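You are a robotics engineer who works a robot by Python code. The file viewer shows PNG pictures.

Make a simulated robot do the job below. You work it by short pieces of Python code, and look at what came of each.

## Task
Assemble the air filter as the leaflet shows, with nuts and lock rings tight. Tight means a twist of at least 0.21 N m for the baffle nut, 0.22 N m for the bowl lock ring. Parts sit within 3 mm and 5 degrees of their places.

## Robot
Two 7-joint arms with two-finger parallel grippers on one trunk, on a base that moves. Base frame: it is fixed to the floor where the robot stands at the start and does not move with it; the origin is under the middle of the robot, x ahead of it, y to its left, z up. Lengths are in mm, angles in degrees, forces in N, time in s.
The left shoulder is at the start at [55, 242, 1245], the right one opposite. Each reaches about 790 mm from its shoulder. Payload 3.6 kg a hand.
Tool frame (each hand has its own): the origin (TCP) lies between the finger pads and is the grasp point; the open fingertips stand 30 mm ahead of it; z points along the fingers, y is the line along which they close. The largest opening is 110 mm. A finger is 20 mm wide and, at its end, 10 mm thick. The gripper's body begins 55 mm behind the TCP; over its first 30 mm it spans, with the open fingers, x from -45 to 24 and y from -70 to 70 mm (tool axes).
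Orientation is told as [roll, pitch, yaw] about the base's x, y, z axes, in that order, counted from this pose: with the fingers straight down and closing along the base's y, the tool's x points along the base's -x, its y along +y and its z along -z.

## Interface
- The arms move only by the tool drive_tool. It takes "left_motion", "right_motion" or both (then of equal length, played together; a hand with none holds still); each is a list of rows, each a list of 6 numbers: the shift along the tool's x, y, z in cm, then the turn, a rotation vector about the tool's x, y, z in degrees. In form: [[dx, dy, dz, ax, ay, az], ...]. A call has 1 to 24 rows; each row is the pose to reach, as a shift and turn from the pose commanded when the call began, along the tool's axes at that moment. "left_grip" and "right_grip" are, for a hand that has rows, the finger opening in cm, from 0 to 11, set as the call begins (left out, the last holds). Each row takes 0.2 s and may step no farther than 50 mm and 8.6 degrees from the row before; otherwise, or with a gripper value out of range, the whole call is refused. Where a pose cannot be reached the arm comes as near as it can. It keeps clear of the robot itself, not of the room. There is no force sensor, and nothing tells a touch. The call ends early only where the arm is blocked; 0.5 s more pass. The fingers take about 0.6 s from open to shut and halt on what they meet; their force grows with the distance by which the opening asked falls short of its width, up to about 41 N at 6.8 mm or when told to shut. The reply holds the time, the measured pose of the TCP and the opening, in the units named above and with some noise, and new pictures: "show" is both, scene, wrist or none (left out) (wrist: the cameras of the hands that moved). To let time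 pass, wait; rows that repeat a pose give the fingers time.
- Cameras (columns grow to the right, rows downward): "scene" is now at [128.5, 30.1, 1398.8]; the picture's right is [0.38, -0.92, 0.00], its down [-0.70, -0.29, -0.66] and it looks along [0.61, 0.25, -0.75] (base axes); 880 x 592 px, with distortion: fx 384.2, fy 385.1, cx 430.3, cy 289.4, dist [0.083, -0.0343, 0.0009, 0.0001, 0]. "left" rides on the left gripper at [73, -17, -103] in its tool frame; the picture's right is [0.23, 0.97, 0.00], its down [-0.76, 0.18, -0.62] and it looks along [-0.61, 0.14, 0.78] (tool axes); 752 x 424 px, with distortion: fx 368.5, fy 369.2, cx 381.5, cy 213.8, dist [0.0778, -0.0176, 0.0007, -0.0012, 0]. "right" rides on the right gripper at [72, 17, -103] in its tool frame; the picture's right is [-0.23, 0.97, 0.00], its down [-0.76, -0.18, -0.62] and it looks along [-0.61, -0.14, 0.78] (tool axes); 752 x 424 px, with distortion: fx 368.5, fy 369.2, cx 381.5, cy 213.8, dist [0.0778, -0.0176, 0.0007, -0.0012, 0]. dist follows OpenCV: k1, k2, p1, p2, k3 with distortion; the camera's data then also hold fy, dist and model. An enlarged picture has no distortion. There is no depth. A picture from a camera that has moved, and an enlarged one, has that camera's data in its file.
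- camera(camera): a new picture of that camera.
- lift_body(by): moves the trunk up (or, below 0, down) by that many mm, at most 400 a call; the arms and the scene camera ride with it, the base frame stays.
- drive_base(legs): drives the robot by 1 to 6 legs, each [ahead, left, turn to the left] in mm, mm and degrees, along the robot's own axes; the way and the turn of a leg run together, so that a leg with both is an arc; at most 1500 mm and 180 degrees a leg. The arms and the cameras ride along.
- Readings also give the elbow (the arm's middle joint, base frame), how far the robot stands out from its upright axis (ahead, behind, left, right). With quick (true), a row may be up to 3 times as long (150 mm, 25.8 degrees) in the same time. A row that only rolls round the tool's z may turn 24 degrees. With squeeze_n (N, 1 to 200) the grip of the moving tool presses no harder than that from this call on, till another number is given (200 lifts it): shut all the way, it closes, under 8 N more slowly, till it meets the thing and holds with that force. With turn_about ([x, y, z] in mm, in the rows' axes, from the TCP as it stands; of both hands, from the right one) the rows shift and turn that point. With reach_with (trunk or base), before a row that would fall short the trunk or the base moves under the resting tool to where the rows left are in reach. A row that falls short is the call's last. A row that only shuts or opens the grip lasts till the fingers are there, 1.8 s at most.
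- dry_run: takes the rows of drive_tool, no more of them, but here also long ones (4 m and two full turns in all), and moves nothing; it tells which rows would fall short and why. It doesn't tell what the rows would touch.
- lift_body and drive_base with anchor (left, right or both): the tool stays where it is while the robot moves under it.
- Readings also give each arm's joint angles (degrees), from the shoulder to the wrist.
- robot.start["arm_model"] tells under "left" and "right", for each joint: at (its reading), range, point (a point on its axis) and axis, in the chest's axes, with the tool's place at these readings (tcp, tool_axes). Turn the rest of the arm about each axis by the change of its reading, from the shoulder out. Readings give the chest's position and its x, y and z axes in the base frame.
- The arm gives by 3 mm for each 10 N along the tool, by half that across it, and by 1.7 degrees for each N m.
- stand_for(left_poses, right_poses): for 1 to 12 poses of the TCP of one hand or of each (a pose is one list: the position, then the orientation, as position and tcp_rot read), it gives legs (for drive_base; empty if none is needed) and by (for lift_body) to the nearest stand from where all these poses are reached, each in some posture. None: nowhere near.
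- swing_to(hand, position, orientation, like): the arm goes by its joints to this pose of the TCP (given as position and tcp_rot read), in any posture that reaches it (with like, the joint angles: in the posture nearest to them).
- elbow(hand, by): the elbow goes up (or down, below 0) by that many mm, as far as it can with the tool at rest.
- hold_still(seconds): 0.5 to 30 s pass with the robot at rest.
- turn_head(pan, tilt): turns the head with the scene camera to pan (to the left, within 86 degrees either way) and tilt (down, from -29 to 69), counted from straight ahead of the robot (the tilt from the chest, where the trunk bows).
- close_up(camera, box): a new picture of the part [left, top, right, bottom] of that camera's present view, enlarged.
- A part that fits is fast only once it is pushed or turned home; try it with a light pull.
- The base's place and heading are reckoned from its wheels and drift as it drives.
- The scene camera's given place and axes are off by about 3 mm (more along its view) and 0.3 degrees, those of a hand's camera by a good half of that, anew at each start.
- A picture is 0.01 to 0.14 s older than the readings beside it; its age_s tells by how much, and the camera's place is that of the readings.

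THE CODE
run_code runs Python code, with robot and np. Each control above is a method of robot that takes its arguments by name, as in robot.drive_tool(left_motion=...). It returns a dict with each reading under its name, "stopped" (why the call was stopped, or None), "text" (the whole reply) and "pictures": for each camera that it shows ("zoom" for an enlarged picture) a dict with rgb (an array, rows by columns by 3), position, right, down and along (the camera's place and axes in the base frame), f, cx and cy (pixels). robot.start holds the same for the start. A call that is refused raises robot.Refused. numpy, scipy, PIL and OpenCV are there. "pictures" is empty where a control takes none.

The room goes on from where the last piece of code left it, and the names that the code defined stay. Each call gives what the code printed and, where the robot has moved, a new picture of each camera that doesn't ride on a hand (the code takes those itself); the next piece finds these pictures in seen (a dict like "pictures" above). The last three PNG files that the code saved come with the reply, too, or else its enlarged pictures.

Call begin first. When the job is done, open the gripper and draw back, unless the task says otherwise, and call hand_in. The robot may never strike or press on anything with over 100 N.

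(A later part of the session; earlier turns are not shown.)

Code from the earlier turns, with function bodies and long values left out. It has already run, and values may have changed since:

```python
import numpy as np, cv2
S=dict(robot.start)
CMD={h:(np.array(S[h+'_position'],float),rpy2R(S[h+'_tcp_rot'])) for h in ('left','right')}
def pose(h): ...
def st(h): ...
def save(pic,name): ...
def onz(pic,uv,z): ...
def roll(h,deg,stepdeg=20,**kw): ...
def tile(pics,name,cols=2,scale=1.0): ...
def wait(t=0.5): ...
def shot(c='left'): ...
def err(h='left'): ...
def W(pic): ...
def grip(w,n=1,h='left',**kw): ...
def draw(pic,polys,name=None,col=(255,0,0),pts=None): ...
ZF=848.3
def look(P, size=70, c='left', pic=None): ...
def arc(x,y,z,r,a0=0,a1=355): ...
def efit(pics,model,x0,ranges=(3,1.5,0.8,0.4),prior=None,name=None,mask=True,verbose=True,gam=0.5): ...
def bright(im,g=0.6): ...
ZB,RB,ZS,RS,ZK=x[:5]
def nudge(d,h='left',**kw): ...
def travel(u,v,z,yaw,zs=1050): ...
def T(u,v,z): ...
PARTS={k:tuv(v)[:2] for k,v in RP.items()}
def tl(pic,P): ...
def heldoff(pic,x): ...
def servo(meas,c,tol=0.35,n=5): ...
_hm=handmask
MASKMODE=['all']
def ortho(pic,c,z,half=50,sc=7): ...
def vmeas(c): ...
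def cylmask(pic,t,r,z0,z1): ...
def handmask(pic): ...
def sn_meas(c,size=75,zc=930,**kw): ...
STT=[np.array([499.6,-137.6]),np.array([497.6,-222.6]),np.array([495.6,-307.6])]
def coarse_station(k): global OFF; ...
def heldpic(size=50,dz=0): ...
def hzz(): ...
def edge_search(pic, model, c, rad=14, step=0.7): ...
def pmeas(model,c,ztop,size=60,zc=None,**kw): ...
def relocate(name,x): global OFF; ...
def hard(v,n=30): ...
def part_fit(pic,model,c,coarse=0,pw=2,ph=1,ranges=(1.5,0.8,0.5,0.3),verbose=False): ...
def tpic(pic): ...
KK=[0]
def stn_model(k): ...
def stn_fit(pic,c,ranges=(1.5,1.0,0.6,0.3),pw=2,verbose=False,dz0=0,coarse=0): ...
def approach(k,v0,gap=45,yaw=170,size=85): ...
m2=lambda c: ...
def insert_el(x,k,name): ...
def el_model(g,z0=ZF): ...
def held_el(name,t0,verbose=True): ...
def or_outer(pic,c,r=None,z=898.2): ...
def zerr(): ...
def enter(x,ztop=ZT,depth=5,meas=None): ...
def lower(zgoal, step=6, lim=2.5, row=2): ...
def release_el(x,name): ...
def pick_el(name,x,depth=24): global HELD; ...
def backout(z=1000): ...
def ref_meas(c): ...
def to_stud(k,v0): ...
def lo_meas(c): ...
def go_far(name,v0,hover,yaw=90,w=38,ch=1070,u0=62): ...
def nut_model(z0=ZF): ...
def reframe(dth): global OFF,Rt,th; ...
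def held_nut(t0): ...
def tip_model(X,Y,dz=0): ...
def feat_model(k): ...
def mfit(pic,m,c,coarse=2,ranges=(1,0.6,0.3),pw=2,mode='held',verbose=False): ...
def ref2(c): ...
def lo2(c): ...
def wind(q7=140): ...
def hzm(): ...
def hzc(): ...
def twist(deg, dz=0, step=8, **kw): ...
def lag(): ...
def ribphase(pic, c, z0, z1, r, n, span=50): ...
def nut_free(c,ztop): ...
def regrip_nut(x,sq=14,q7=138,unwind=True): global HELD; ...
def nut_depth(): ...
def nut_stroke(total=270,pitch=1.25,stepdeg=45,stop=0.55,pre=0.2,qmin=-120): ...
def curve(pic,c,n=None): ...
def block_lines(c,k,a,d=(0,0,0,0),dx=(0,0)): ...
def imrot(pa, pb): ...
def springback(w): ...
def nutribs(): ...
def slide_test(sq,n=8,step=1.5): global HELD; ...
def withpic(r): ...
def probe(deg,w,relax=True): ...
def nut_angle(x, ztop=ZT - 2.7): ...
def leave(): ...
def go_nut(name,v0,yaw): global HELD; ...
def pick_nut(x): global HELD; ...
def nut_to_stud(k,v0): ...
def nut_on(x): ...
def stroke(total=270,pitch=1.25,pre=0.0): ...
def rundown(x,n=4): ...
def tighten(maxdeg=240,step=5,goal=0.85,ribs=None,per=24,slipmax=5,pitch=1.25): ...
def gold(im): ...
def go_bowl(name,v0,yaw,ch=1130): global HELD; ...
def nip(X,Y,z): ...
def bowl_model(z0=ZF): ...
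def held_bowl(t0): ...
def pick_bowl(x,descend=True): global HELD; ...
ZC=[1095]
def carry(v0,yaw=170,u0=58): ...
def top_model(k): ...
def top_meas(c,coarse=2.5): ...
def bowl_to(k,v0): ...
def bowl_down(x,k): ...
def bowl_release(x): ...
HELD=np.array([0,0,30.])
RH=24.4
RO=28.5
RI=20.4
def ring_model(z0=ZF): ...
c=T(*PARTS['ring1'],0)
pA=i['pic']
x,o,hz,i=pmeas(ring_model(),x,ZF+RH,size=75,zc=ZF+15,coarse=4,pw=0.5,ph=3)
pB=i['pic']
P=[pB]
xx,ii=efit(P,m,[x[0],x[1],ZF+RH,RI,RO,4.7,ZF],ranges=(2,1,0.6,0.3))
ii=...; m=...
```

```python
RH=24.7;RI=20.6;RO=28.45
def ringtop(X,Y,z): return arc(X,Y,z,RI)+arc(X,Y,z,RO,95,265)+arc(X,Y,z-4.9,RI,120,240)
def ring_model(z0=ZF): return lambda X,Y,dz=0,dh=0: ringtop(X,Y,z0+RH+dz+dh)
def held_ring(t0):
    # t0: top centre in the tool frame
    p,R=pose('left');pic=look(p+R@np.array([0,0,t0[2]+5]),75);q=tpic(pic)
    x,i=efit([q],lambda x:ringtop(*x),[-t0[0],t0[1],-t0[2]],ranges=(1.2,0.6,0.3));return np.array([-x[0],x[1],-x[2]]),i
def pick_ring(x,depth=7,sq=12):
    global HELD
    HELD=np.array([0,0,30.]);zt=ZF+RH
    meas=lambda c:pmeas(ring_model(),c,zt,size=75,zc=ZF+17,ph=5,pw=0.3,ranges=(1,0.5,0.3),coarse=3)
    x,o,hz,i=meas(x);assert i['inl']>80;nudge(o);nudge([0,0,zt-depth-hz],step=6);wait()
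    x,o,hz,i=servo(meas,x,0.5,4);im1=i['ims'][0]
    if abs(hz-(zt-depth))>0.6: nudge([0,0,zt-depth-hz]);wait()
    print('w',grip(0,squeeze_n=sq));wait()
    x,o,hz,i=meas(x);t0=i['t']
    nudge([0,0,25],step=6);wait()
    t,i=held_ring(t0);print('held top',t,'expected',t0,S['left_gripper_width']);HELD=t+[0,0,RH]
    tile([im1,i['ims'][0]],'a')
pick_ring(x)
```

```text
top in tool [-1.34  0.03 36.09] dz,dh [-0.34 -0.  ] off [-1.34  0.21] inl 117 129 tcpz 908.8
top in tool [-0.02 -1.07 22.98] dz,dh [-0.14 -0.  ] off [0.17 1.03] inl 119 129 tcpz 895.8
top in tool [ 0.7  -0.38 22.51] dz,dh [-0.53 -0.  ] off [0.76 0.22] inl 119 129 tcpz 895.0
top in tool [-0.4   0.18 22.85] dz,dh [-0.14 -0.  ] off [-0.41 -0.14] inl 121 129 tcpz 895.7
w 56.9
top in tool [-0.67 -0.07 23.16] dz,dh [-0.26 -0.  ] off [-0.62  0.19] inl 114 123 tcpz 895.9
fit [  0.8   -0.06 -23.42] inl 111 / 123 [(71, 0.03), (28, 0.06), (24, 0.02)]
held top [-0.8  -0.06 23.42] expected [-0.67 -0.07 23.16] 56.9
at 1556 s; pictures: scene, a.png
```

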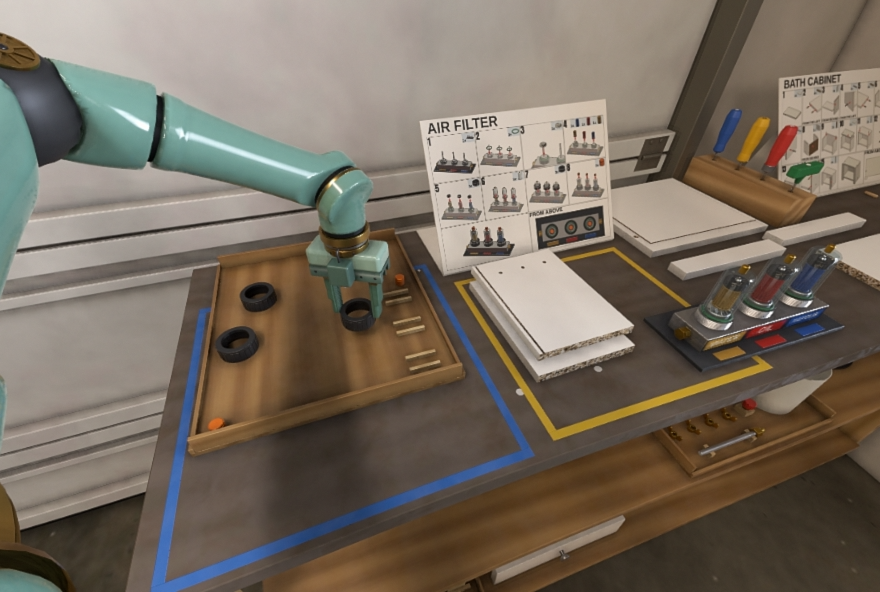

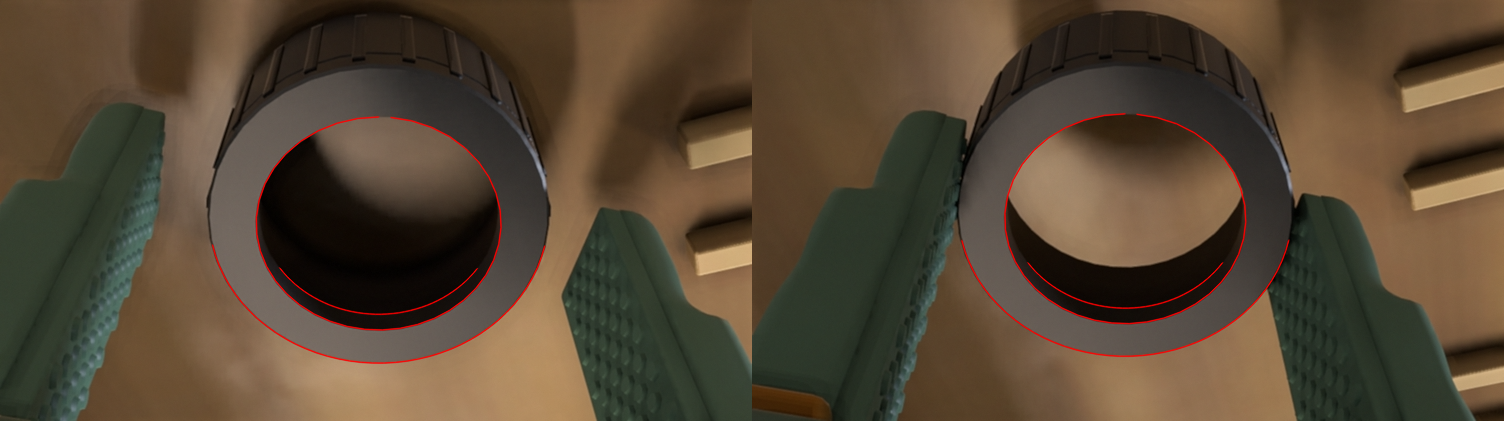

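```python
KK[0]=0;carry(70);travel(*STT[0],1006+HELD[2],170,zs=ZC[0])
t,i=held_ring(HELD-[0,0,RH]);print(t)
pic=look(T(*STT[0],990),95);save(draw(pic,[curve(pic,c,30)[0] for c in nip(*T(*STT[0],990))]),'a');st('left')
```

```text
base [55.57 73.7   0.  ] -50.0 [537.0, 308.0, 533.0, 573.0]
fit [  0.51  -0.13 -23.03] inl 110 / 123 [(71, 0.03), (28, 0.13), (24, 0.02)]
[-0.51 -0.13 23.03]
left [ 519.6   31.2 1054.3] [   0.2    0.1 -169.9] w 56.9 q [-36.5 139.9  48.2 114.1 -86.5  82.4  73.2] t 1568.1
at 1568 s; pictures: scene, a.png
```

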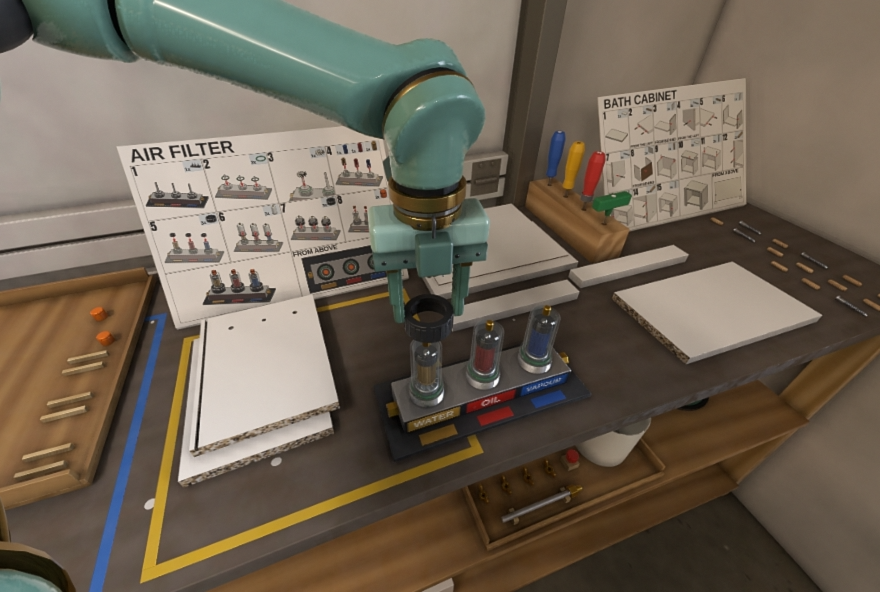

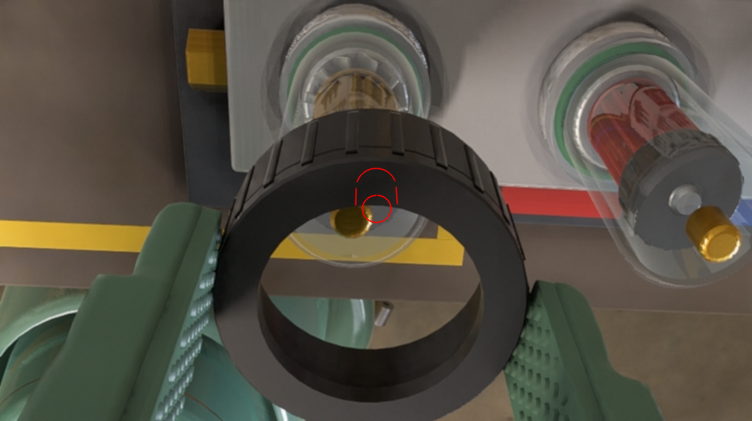

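```python
HELD=np.array([-0.65,-0.09,23.2+RH]);ZNIP=990.0
_handmask0=handmask
def ringmask(pic,t):
    m=cylmask(pic,t,29.8,t[2]-RH-0.5,t[2]+0.5)
    a=cylmask(pic,t,RI-0.5,t[2]-RH,t[2]-RH)&cylmask(pic,t,RI-0.5,t[2]-RH+4.9,t[2]-RH+4.9)&cylmask(pic,t,23.8,t[2],t[2])
    return m&~a
def handmask(pic):
    if 'tool' in pic and MASKMODE[0]=='ring':
        p,R=pose('left');m=ringmask(pic,HELD)
        zt=tl(W(pic),np.r_[CMD['left'][0][:2],ZNIP])[2]
        if zt<HELD[2]-RH+8: m&=~cylmask(pic,HELD,9,zt-1,min(zt+13,HELD[2]-RH+6))
        return m|_hm(pic)
    return _handmask0(pic)
def goldspot(pic,c,z,rad=14):
    g=gold(pic['rgb']);g=cv2.GaussianBlur(g.astype(np.float32),(0,0),2)
    return g
def nip_meas(c,coarse=2.5,size=45,mode='ring',pw=0.5):
    pic=look(np.r_[c[:2],ZNIP-5],size)
    m=lambda X,Y,dz=0: nip(X,Y,ZNIP+dz)+arc(X,Y,ZNIP-1.5+dz,4.65,-80,80)
    x,i=mfit(pic,m,c,coarse=coarse,pw=pw,mode=mode,ranges=(0.8,0.5,0.3));o,hz=heldoff(pic,x);i['pic']=pic
    print('nip off',o,'hz',round(hz-x[2],1),'dz',round(x[2],1),'inl',i['inl'],i['n'],[p[1] for p in i['per']],'err',err()[:3]);return x,o,hz-x[2],i
c=onz(pic,np.array([[352,217.]]),989.5)[0];print(c-T(*STT[0],990))
o,hz=heldoff(pic,c);nudge(o);nudge([0,0,994-hz],step=5);wait()
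x,o,hz,i=nip_meas(c,size=60);save(i['ims'][0],'a')
```

```text
[-4.17  4.07 -0.5 ]
nip off [-1.83 -0.13] hz 993.9 dz -0.1 inl 64 126 [0.16, 0.08, 0.25, 0.19, 0.16] err [-1.    0.13  0.03]
at 1570 s; pictures: scene, a.png
```

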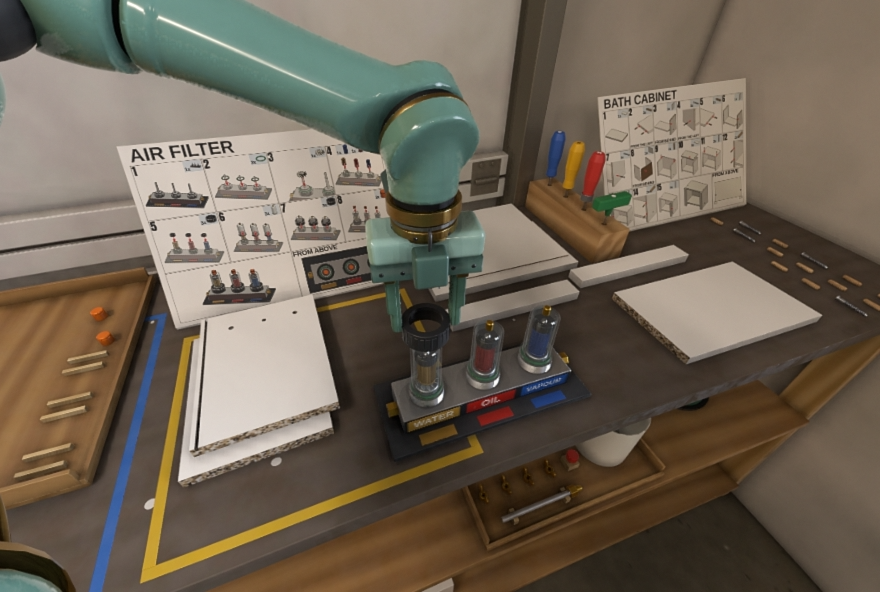

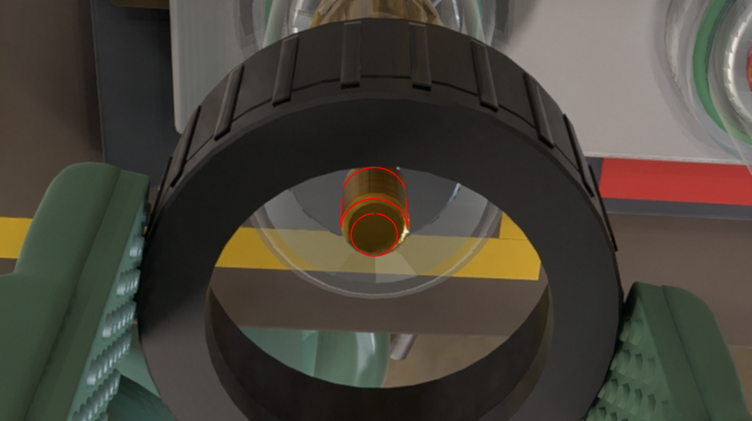

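```python
nudge(o*0.7);nudge([0,0,981-hz],step=4);wait()
x,o,hz,i=nip_meas(x,size=40);save(i['ims'][0],'a');save(bright(i['pic']['rgb']),'b')
```

```text
nip off [-1.22  0.8 ] hz 980.7 dz 0.1 inl 122 158 [0.09, 0.02, 0.11, 0.06, 0.04] err [-0.52  0.02  0.85]
at 1572 s; pictures: scene, a.png, b.png
```

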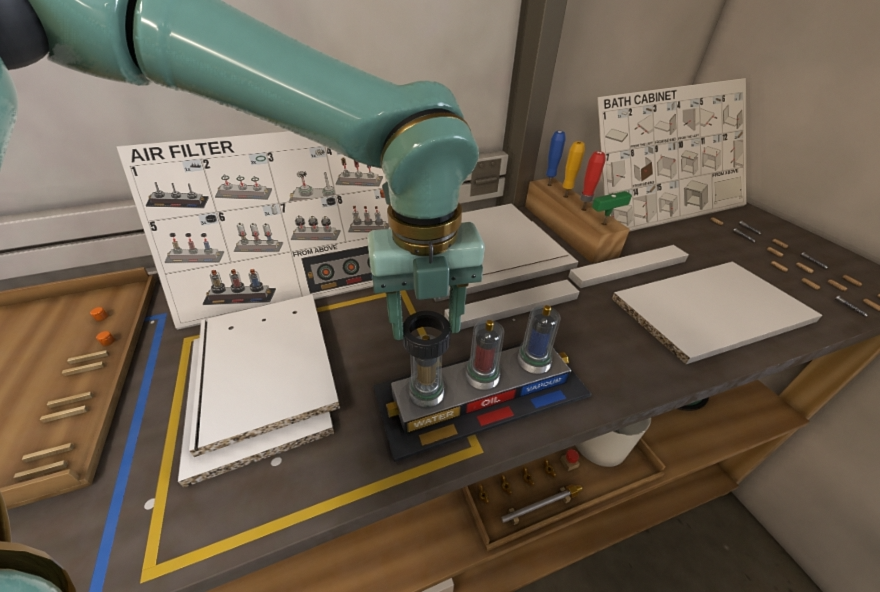

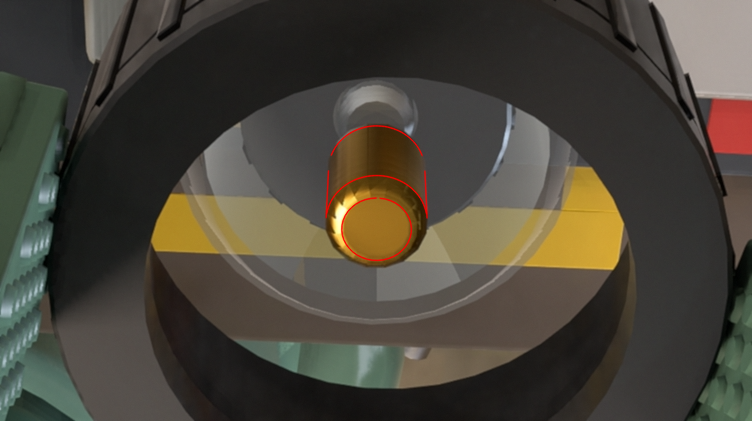

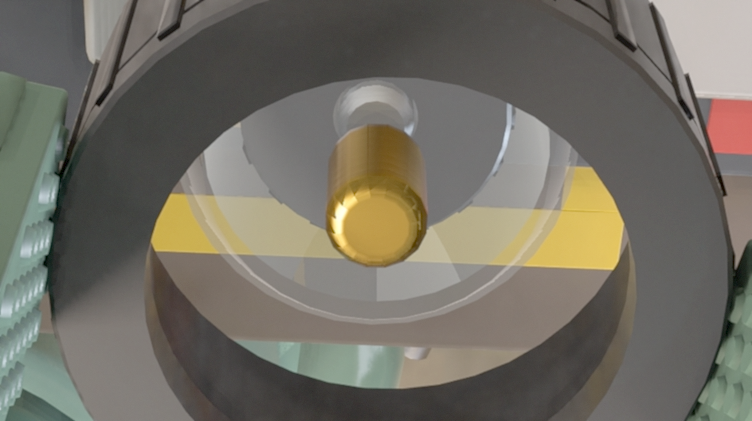

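```python
nudge(o);wait();x,o,hz,i=nip_meas(x,size=40)
nudge(o*0.7);assert lower(961,step=7,row=3)
x,o,hz,i=servo(lambda c:nip_meas(c,size=36),x,0.4,6);im1=i['ims'][0]
ok=lower(951,step=2.5,lim=1.8,row=1.3);print(ok,hzm(),hzc())
x,o,hz,i=nip_meas(x,size=50);tile([im1,i['ims'][0]],'a')
```

```text
nip off [0.41 0.49] hz 981.4 dz 0.1 inl 113 159 [0.12, 0.04, 0.13, 0.14, 0.04] err [0.29 0.02 1.15]
nip off [ 0.46 -0.2 ] hz 961.3 dz 0.1 inl 135 159 [0.09, 0.02, 0.02, 0.05, 0.09] err [-0.09  0.08  0.3 ]
nip off [ 0.45 -0.14] hz 961.2 dz 0.1 inl 133 159 [0.08, 0.02, 0.02, 0.05, 0.09] err [-0.46  0.24  0.3 ]
nip off [ 0.46 -0.14] hz 961.2 dz 0.1 inl 134 159 [0.09, 0.02, 0.02, 0.05, 0.09] err [-0.82  0.35  0.3 ]
nip off [-0.46 -0.08] hz 961.7 dz 0.2 inl 131 159 [0.07, 0.05, 0.05, 0.06, 0.12] err [-0.79  0.16  0.5 ]
nip off [0.22 0.22] hz 962.0 dz 0.2 inl 129 159 [0.07, 0.04, 0.04, 0.05, 0.13] err [-0.22  0.63  1.5 ]
True 950.7094592726829 951.0
nip off [-0.08  0.52] hz 950.7 dz -0.0 inl 143 159 [0.07, 0.03, 0.03, 0.03, 0.08] err [-1.52 -0.37 -0.7 ]
at 1587 s; pictures: scene, a.png
```

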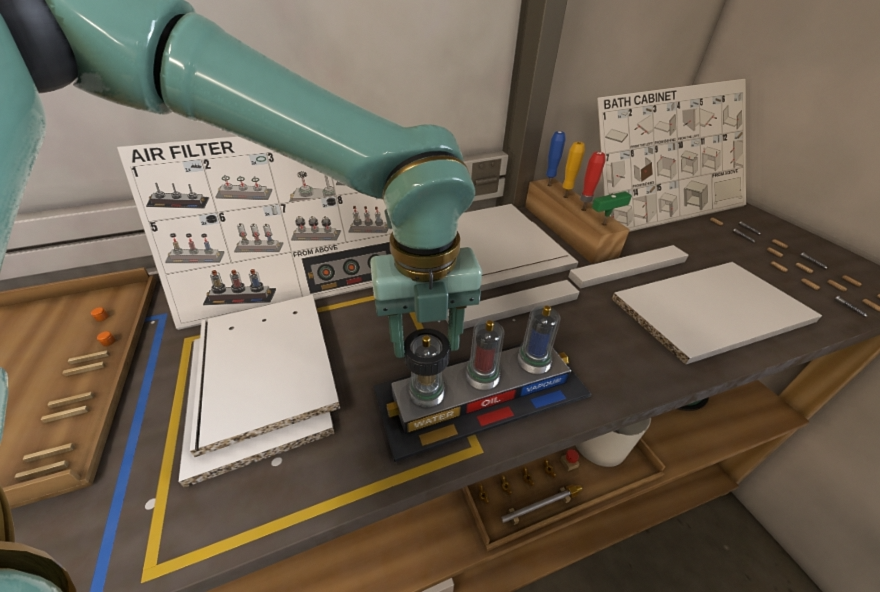

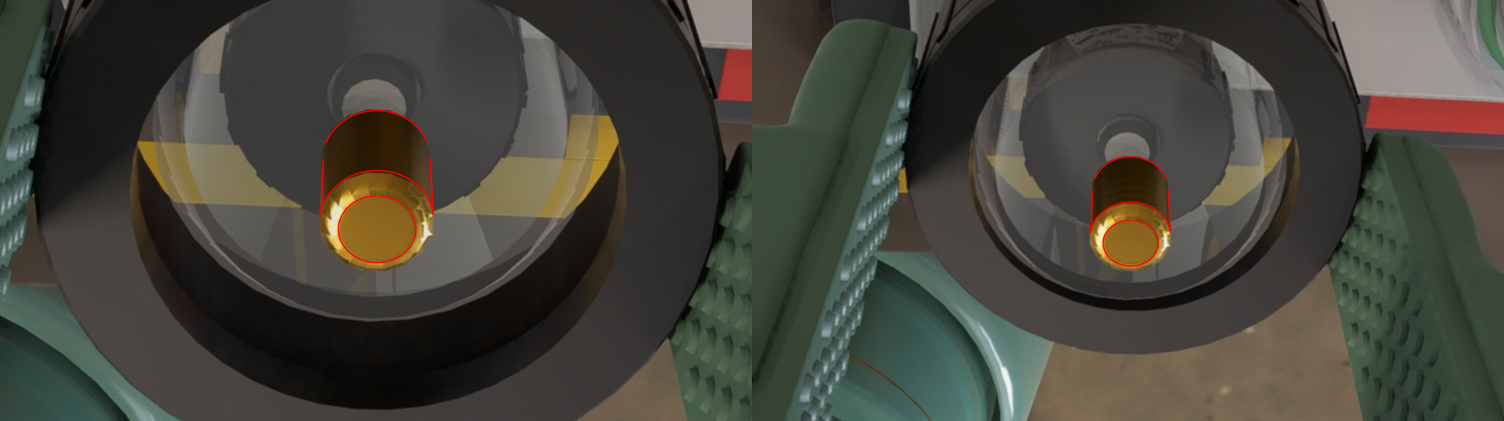

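```python
nudge(o*0.6);assert lower(936,step=8,row=3,lim=2.2)
x,o,hz,i=nip_meas(x,size=50);im1=i['ims'][0];nudge(o*0.6)
assert lower(922,step=7,row=3,lim=2.2)
pic=look(np.r_[x[:2],935],100);save(pic,'b');print(err())
m=lambda X,Y,dz=0: arc(X,Y,ZB+dz,RB,-50,50)+arc(X,Y,ZK+dz,RB,-60,60)
xb,ib=mfit(pic,m,x,coarse=0,pw=3,mode='ring',verbose=True);print(heldoff(pic,xb),heldoff(pic,x));tile([im1,ib['ims'][0]],'a')
```

```text
nip off [-0.24  0.11] hz 936.5 dz 0.0 inl 145 159 [0.09, 0.04, 0.03, 0.02, 0.09] err [0.43 0.12 1.1 ]
[-1.53 -0.05  0.4  -0.18 -0.13 -0.09]
fit [517.79  36.05   0.  ] inl 16 / 44 [(20, 0.13), (24, 0.53)]
(array([2.03, 1.5 ]), np.float64(922.0038131115912)) (array([1.8, 1.1]), np.float64(922.0038131115912))
at 1593 s; pictures: scene, b.png, a.png
```

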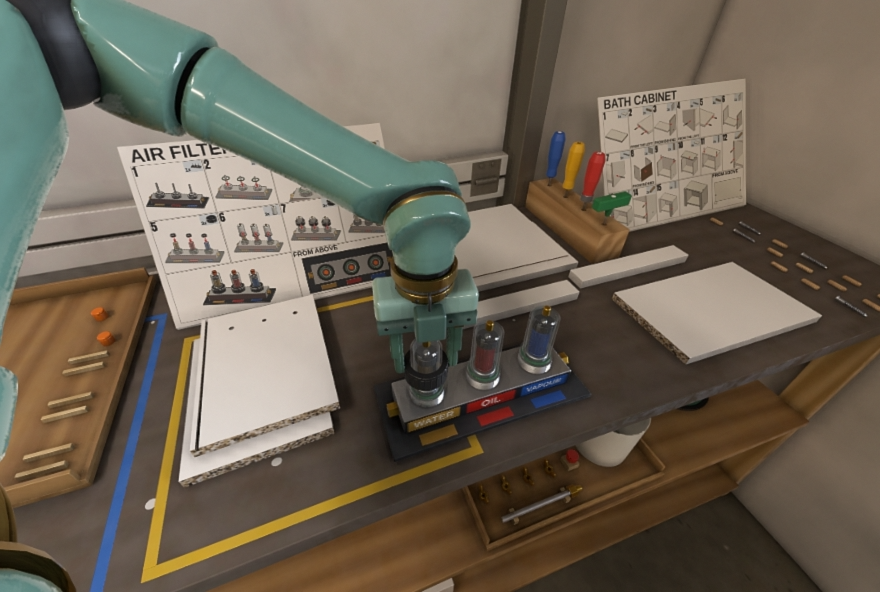

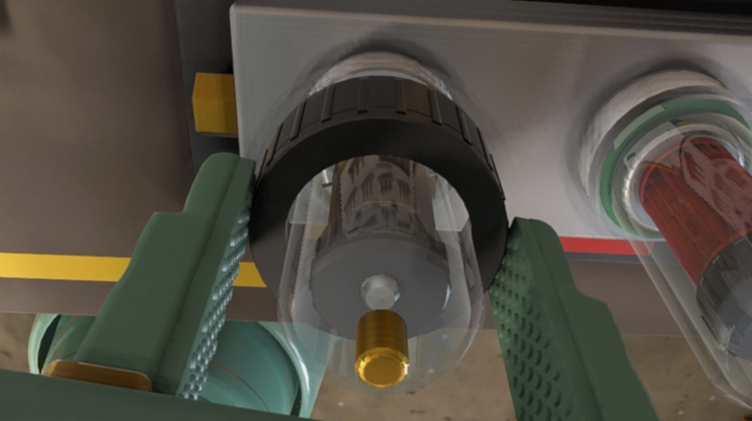

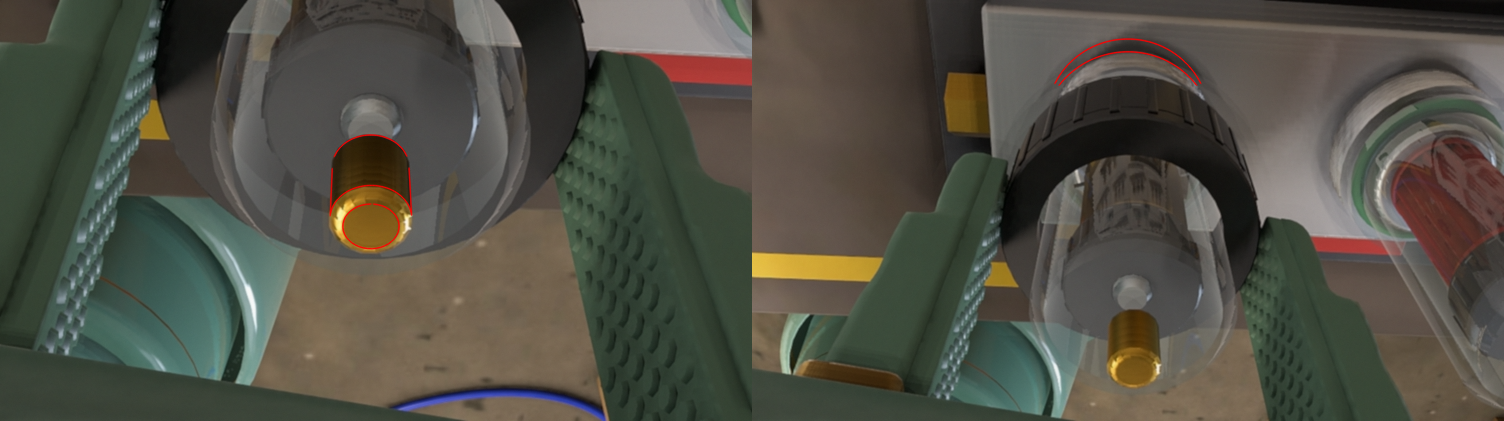

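```python
x0_=x.copy()
x,o,hz,i=servo(lambda c:nip_meas(c,size=40),x,0.5,4);im1=i['ims'][0];print(x-x0_)
assert lower(912,step=5,row=2.5,lim=2.2)
x,o,hz,i=nip_meas(x,size=40);t,ii=held_ring(HELD-[0,0,RH]);print(t)
tile([im1,i['ims'][0],ii['ims'][0],shot()],'a')
```

```text
nip off [ 0.36 -0.4 ] hz 922.1 dz -0.1 inl 113 159 [0.12, 0.02, 0.01, 0.02, 0.2] err [-1.53 -0.05  0.4 ]
nip off [-0.08  0.81] hz 922.8 dz -0.2 inl 116 159 [0.09, 0.03, 0.01, 0.02, 0.23] err [-1.71 -1.43  0.2 ]
nip off [0.49 0.35] hz 923.0 dz -0.1 inl 119 159 [0.13, 0.02, 0.01, 0.02, 0.11] err [-0.55 -0.17  1.4 ]
nip off [0.44 0.32] hz 923.0 dz -0.1 inl 116 159 [0.15, 0.02, 0.02, 0.02, 0.11] err [-1.04 -0.45  1.4 ]
[-0.13 -0.58 -0.16]
nip off [0.77 0.16] hz 912.5 dz 0.2 inl 119 159 [0.18, 0.01, 0.02, 0.04, 0.1] err [-0.84 -0.05  1.1 ]
fit [  0.33  -0.12 -22.64] inl 49 / 85 [(57, 0.05), (18, 0.23), (10, 0.39)]
[-0.33 -0.12 22.64]
at 1598 s; pictures: scene, a.png
```

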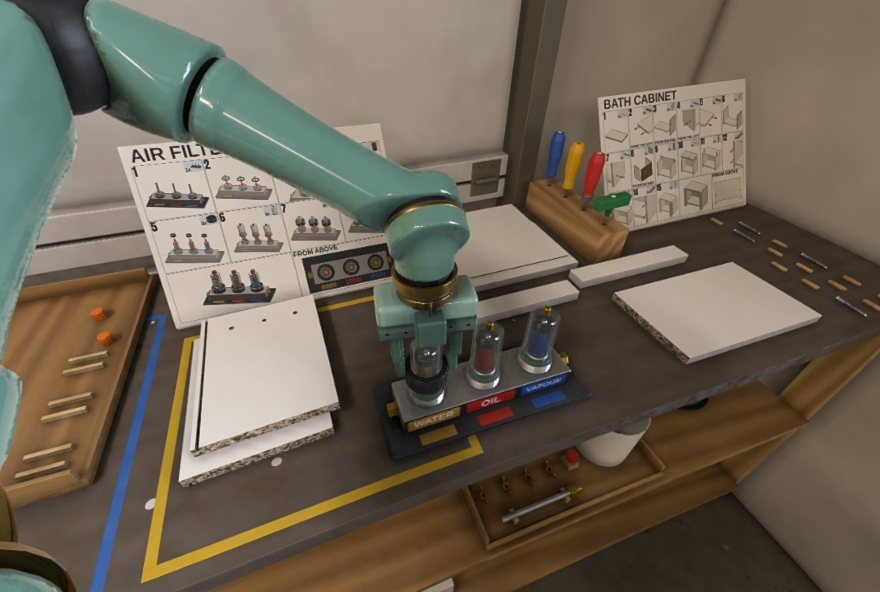

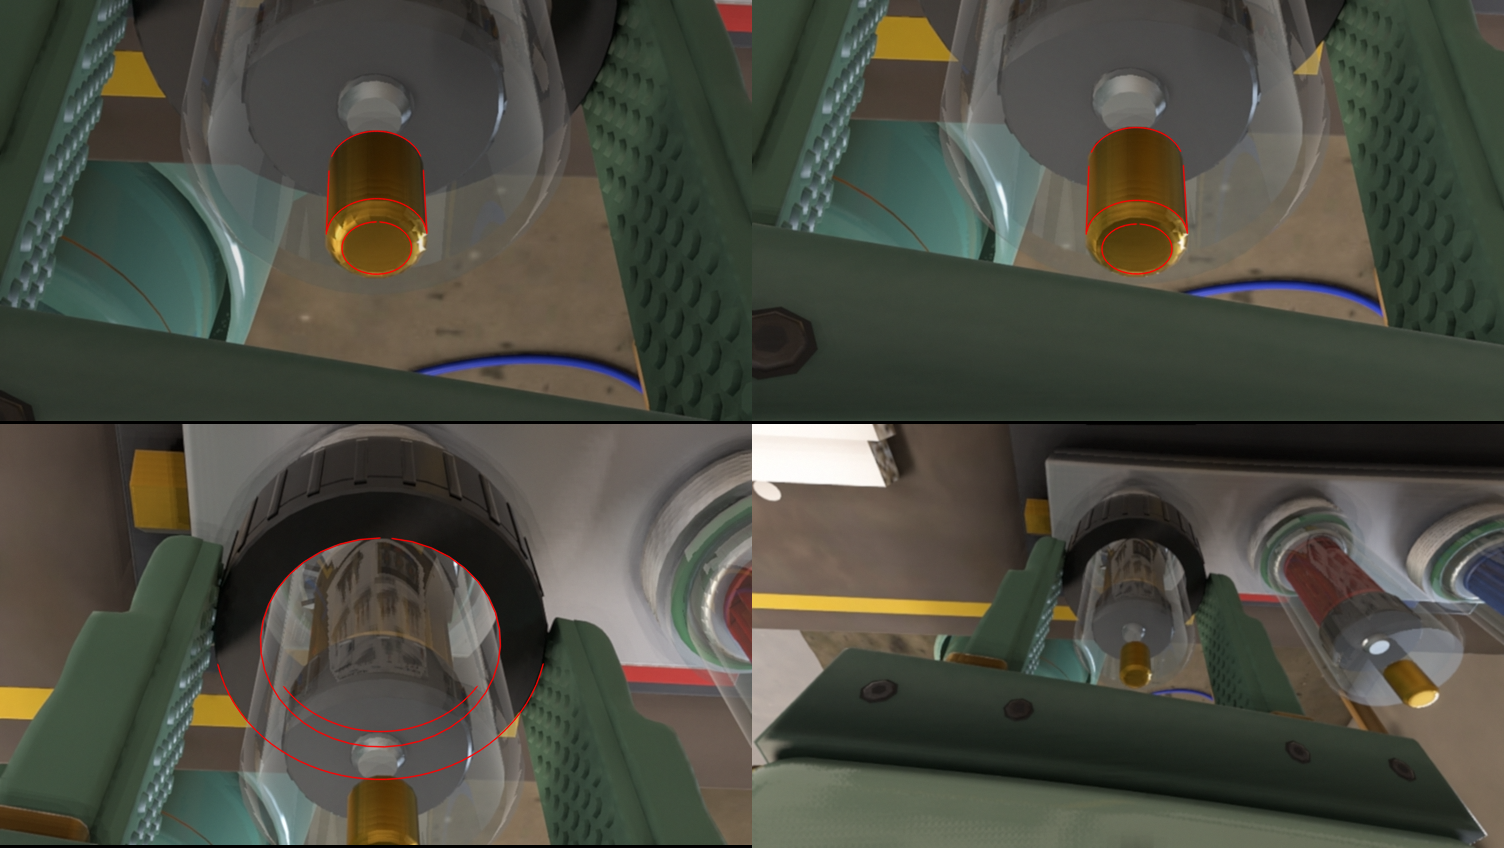

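```python
nudge(o*0.5)
ok=lower(906,step=6,row=2.5,lim=2.2)
for k in range(12):
    if not ok: break
    nudge([0,0,-1.5]);wait();a=hzm();print(round(hzc(),1),round(a,1),err()[:2])
    if a-hzc()>1.8 or hzc()<888.5:break
t,ii=held_ring(HELD-[0,0,RH]);print(t)
save(ii['ims'][0],'a');save(look(np.r_[x[:2],945],140,'scene'),'b')
```

```text
904.5 904.7 [ 0.47 -0.23]
903.0 903.6 [-1.13  0.27]
901.5 902.6 [-0.83 -0.73]
900.0 901.0 [-0.83  0.47]
898.5 900.4 [-0.53  1.47]
fit [  0.04  -0.22 -22.3 ] inl 71 / 95 [(59, 0.04), (18, 0.07), (18, 0.18)]
[-0.04 -0.22 22.3 ]
at 1605 s; pictures: scene, a.png, b.png
```

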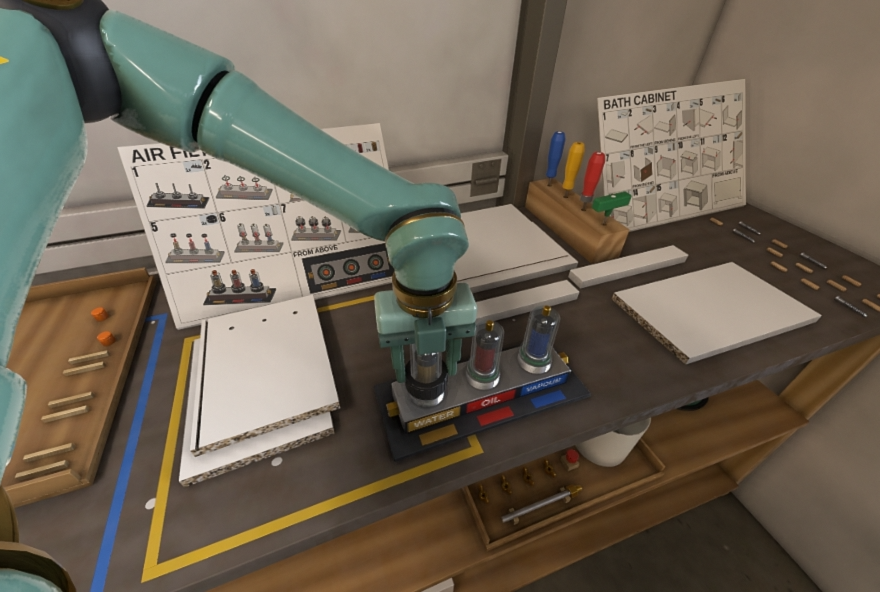

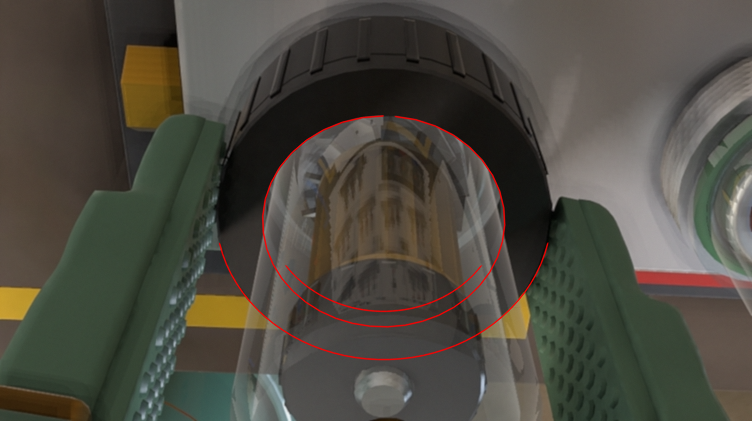

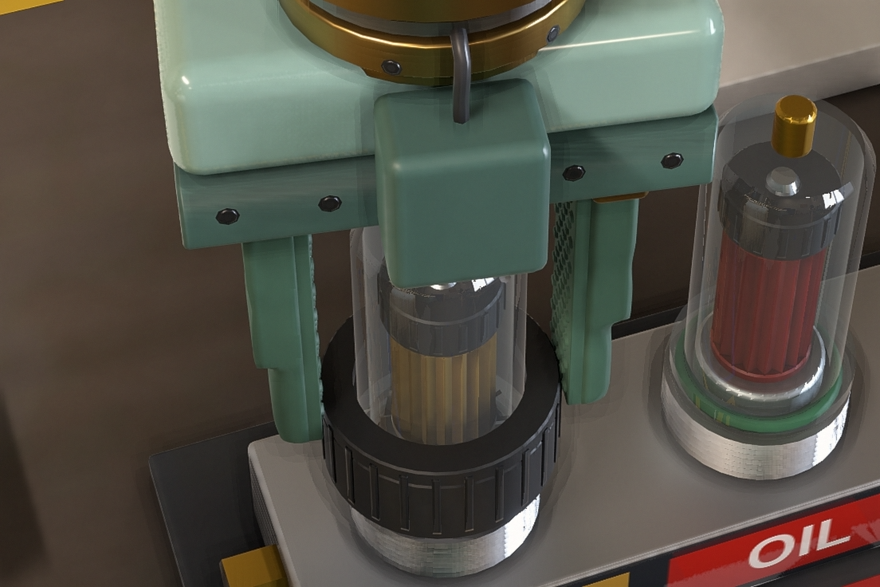

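```python
def imtrans(pa,pb,zbg=875.):
    A_=W(pa);ga=cv2.cvtColor(pa['rgb'],cv2.COLOR_RGB2GRAY);gb=cv2.cvtColor(pb['rgb'],cv2.COLOR_RGB2GRAY)
    return None
for k in range(3):
    e=[]
    nudge([0,0,-1.0]);wait();a=hzm();print(round(hzc(),1),round(a,1),err())
    if a-hzc()>3.0:break
save(look(np.r_[x[:2],905],70,'scene'),'b')
```

```text
897.5 898.3 [-1.63 -0.73  1.2  -0.04  0.2   0.11]
896.5 897.2 [-1.33  0.17  0.8  -0.04  0.2   0.11]
895.5 896.5 [-2.23  0.07  0.7  -0.04  0.2   0.11]
at 1608 s; pictures: scene, b.png
```

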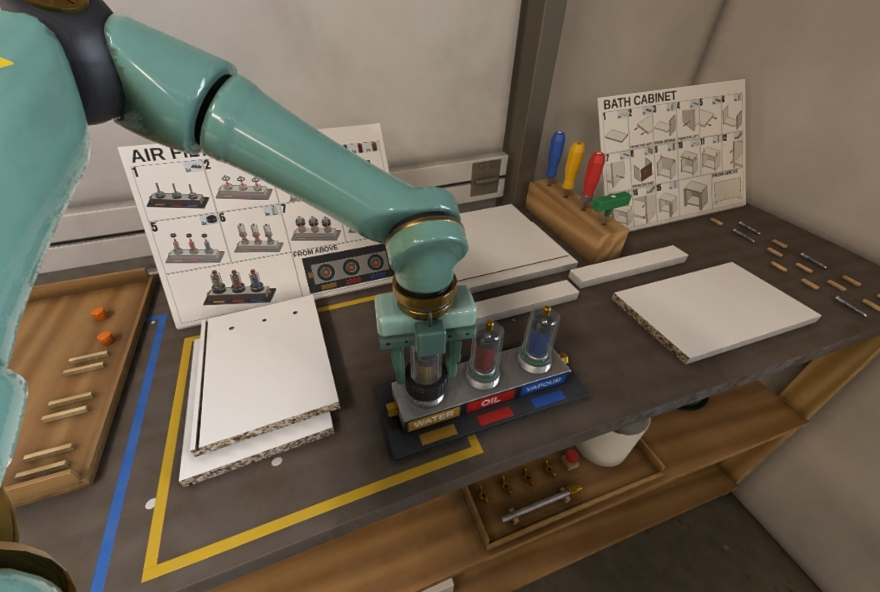

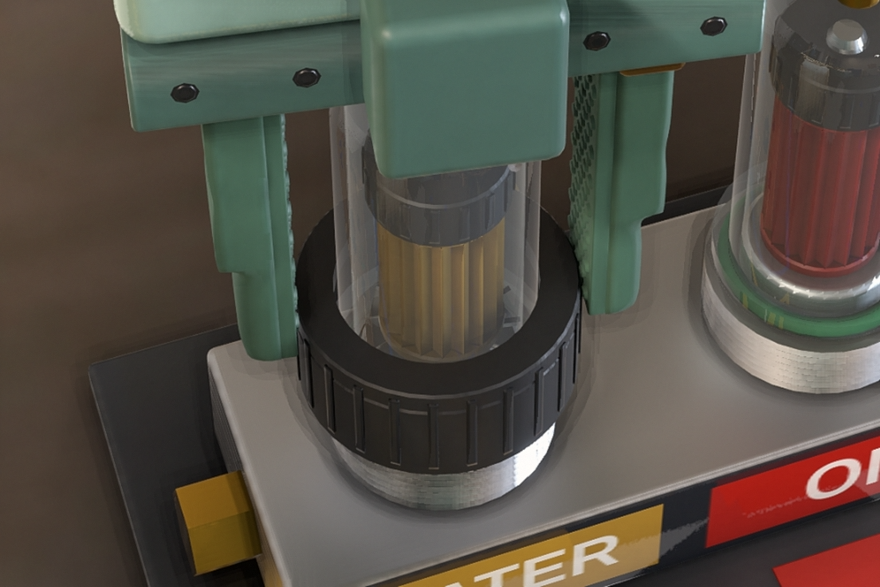

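```python
for k in range(9):
    nudge([0,0,-1.2]);wait();a=hzm();print(round(hzc(),1),round(a,1),err())
    if a-hzc()>2.2 or hzc()<887:break
t,ii=held_ring(HELD-[0,0,RH]);print(t)
save(ii['ims'][0],'a');save(look(np.r_[x[:2],905],70,'scene'),'b')
```

```text
894.3 894.8 [-1.23 -0.63  0.8  -0.2  -0.04 -0.09]
893.1 893.5 [-0.83 -0.93  1.2  -0.2  -0.04 -0.09]
891.9 892.8 [-0.33  0.67  1.3  -0.21  0.06 -0.09]
890.7 892.0 [-0.33 -0.13  1.3  -0.2  -0.04 -0.09]
889.5 890.8 [-1.63 -0.73  0.6  -0.18 -0.13 -0.09]
888.3 890.8 [-1.53 -0.73  1.8  -0.2  -0.04 -0.09]
fit [ -1.02  -0.21 -20.99] inl 42 / 102 [(62, 0.2), (23, 0.22), (17, 0.15)]
[ 1.02 -0.21 20.99]
at 1614 s; pictures: scene, a.png, b.png
```

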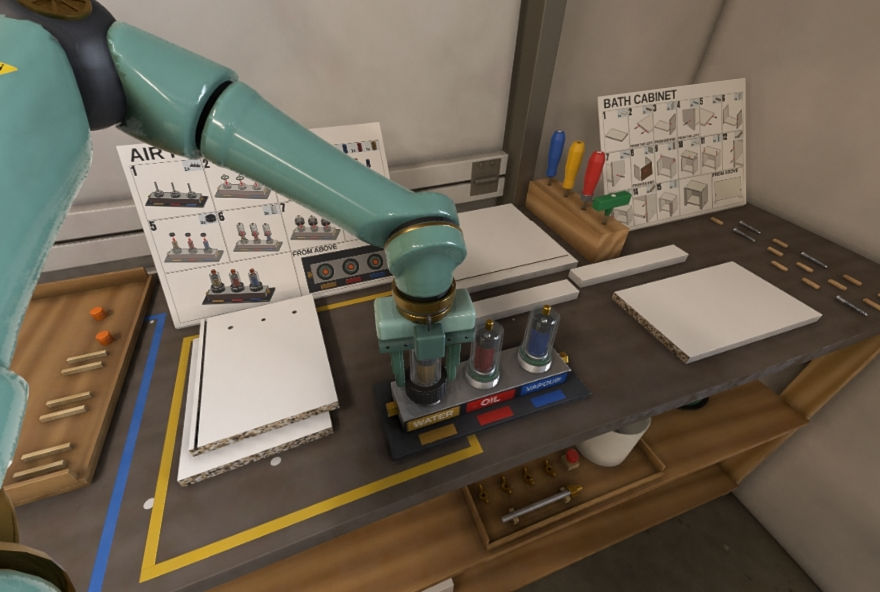

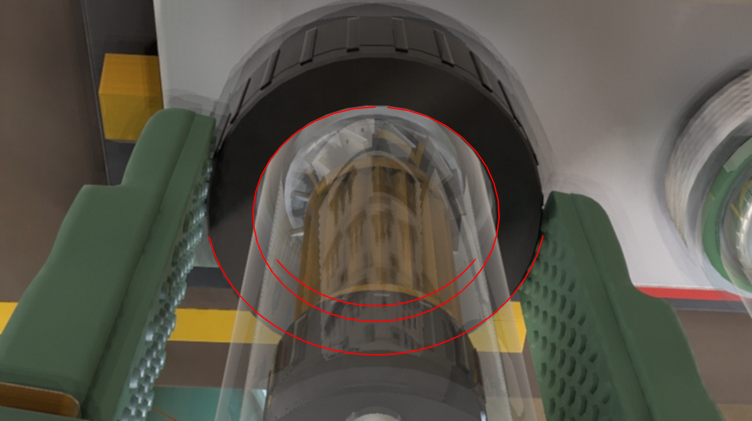

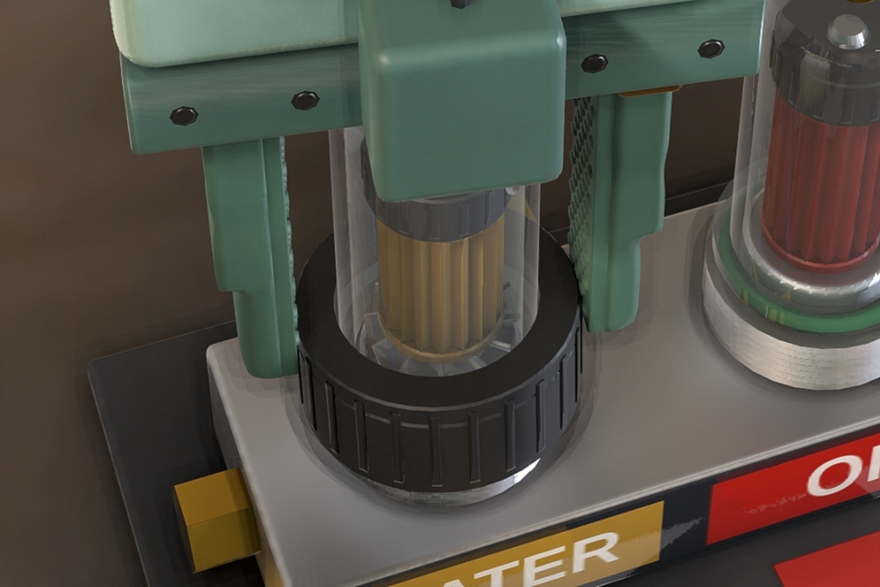

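```python
def ringribs():
    p,R=pose('left');pic=look(p+R@(HELD-[-15,0,12]),50);return round(ribphase(pic,[-HELD[0],HELD[1]],-HELD[2]+6,-HELD[2]+16,28.9,24,span=45)[0],1)
print(S['left_joint angles'],ringribs())
nudge([0,0,0.5])
for k in range(4):
    twist(45,-0.15);l=lag();print('lag',round(l[0],2),'hz',round(l[1],1),'cmd',round(hzc(),1),l[2],'ribs',ringribs(),'q7',S['left_joint angles'][6],'w',S['left_gripper_width'])
    if l[0]>0.7: break
save(heldpic(75,15),'a');save(look(np.r_[x[:2],905],70,'scene'),'b')
```

```text
[-50.9, 140.6, 44.1, 116.3, -97.2, 67.6, 85.9] 6.9
lag -0.2 hz 889.4 cmd 888.6 [-2.3 -0.8] ribs -7.4 q7 41.2 w 56.8
lag -0.22 hz 888.4 cmd 888.5 [-2.2  -1.35] ribs -6.9 q7 -3.9 w 56.5
lag -0.17 hz 888.3 cmd 888.3 [-2.44 -1.12] ribs -7.3 q7 -48.9 w 56.5
lag -0.18 hz 888.5 cmd 888.2 [0.58 0.21] ribs -0.8 q7 -94.1 w 55.4
at 1621 s; pictures: scene, a.png, b.png
```

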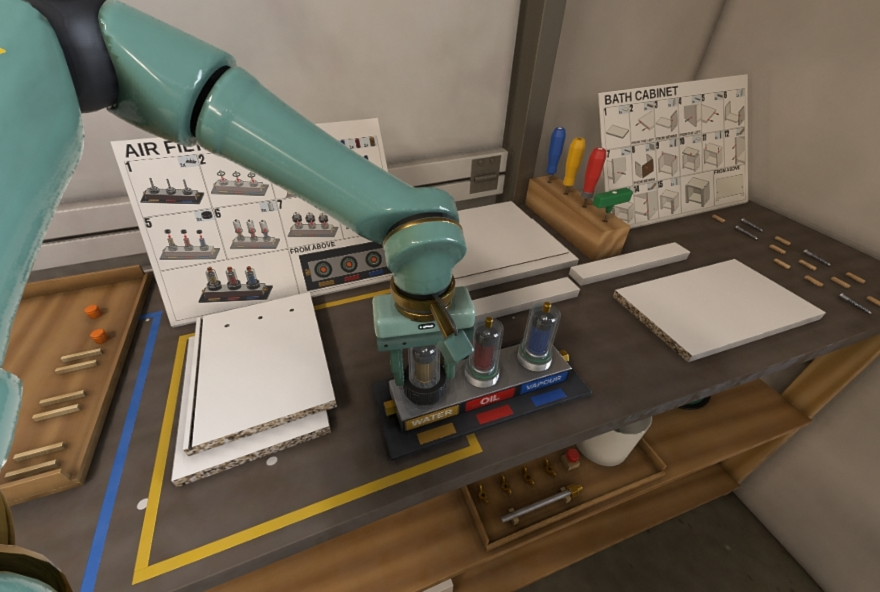

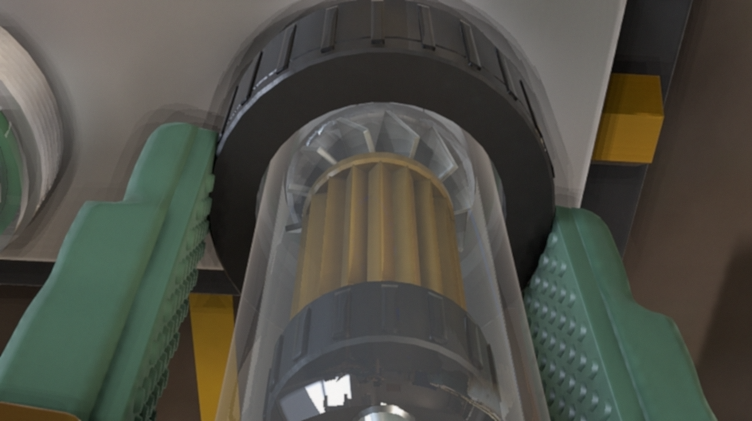

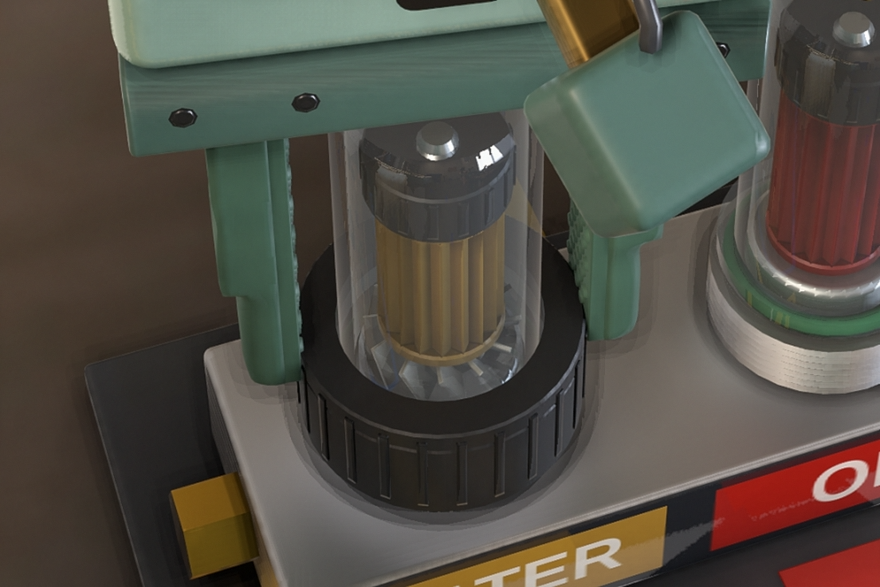

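```python
def ringnear(X,Y,z): return arc(X,Y,z,RI,-110,110)+arc(X,Y,z,28.1,-70,70)+arc(X,Y,z,RO,92,125)+arc(X,Y,z,RO,235,268)+arc(X,Y,z-RH+0.3,28.5,-55,55)
p,R=pose('left');pic=look(p+R@np.array([5,0,33.]),75);q=tpic(pic)
for z0 in (23,27):
    v,i=efit([q],lambda v:ringnear(*v),[0.6,0,-z0],ranges=(2,1,0.6,0.3))
save(bright(i['ims'][0]),'a');print(pic['tp'],CMD['left'][0])
sp=look(np.r_[x[:2],900],60,'scene');save(bright(sp['rgb']),'b')
```

```text
fit [  0.85   0.51 -24.98] inl 27 / 61 [(43, 0.14), (0, None), (6, 0.43), (0, None), (12, 0.28)]
fit [ -3.25  -0.1  -22.72] inl 80 / 96 [(44, 0.02), (25, 0.04), (5, 0.11), (0, None), (22, 0.12)]
[518.19  35.58 936.43] [517.61  35.38 936.1 ]
at 1621 s; pictures: a.png, b.png
```

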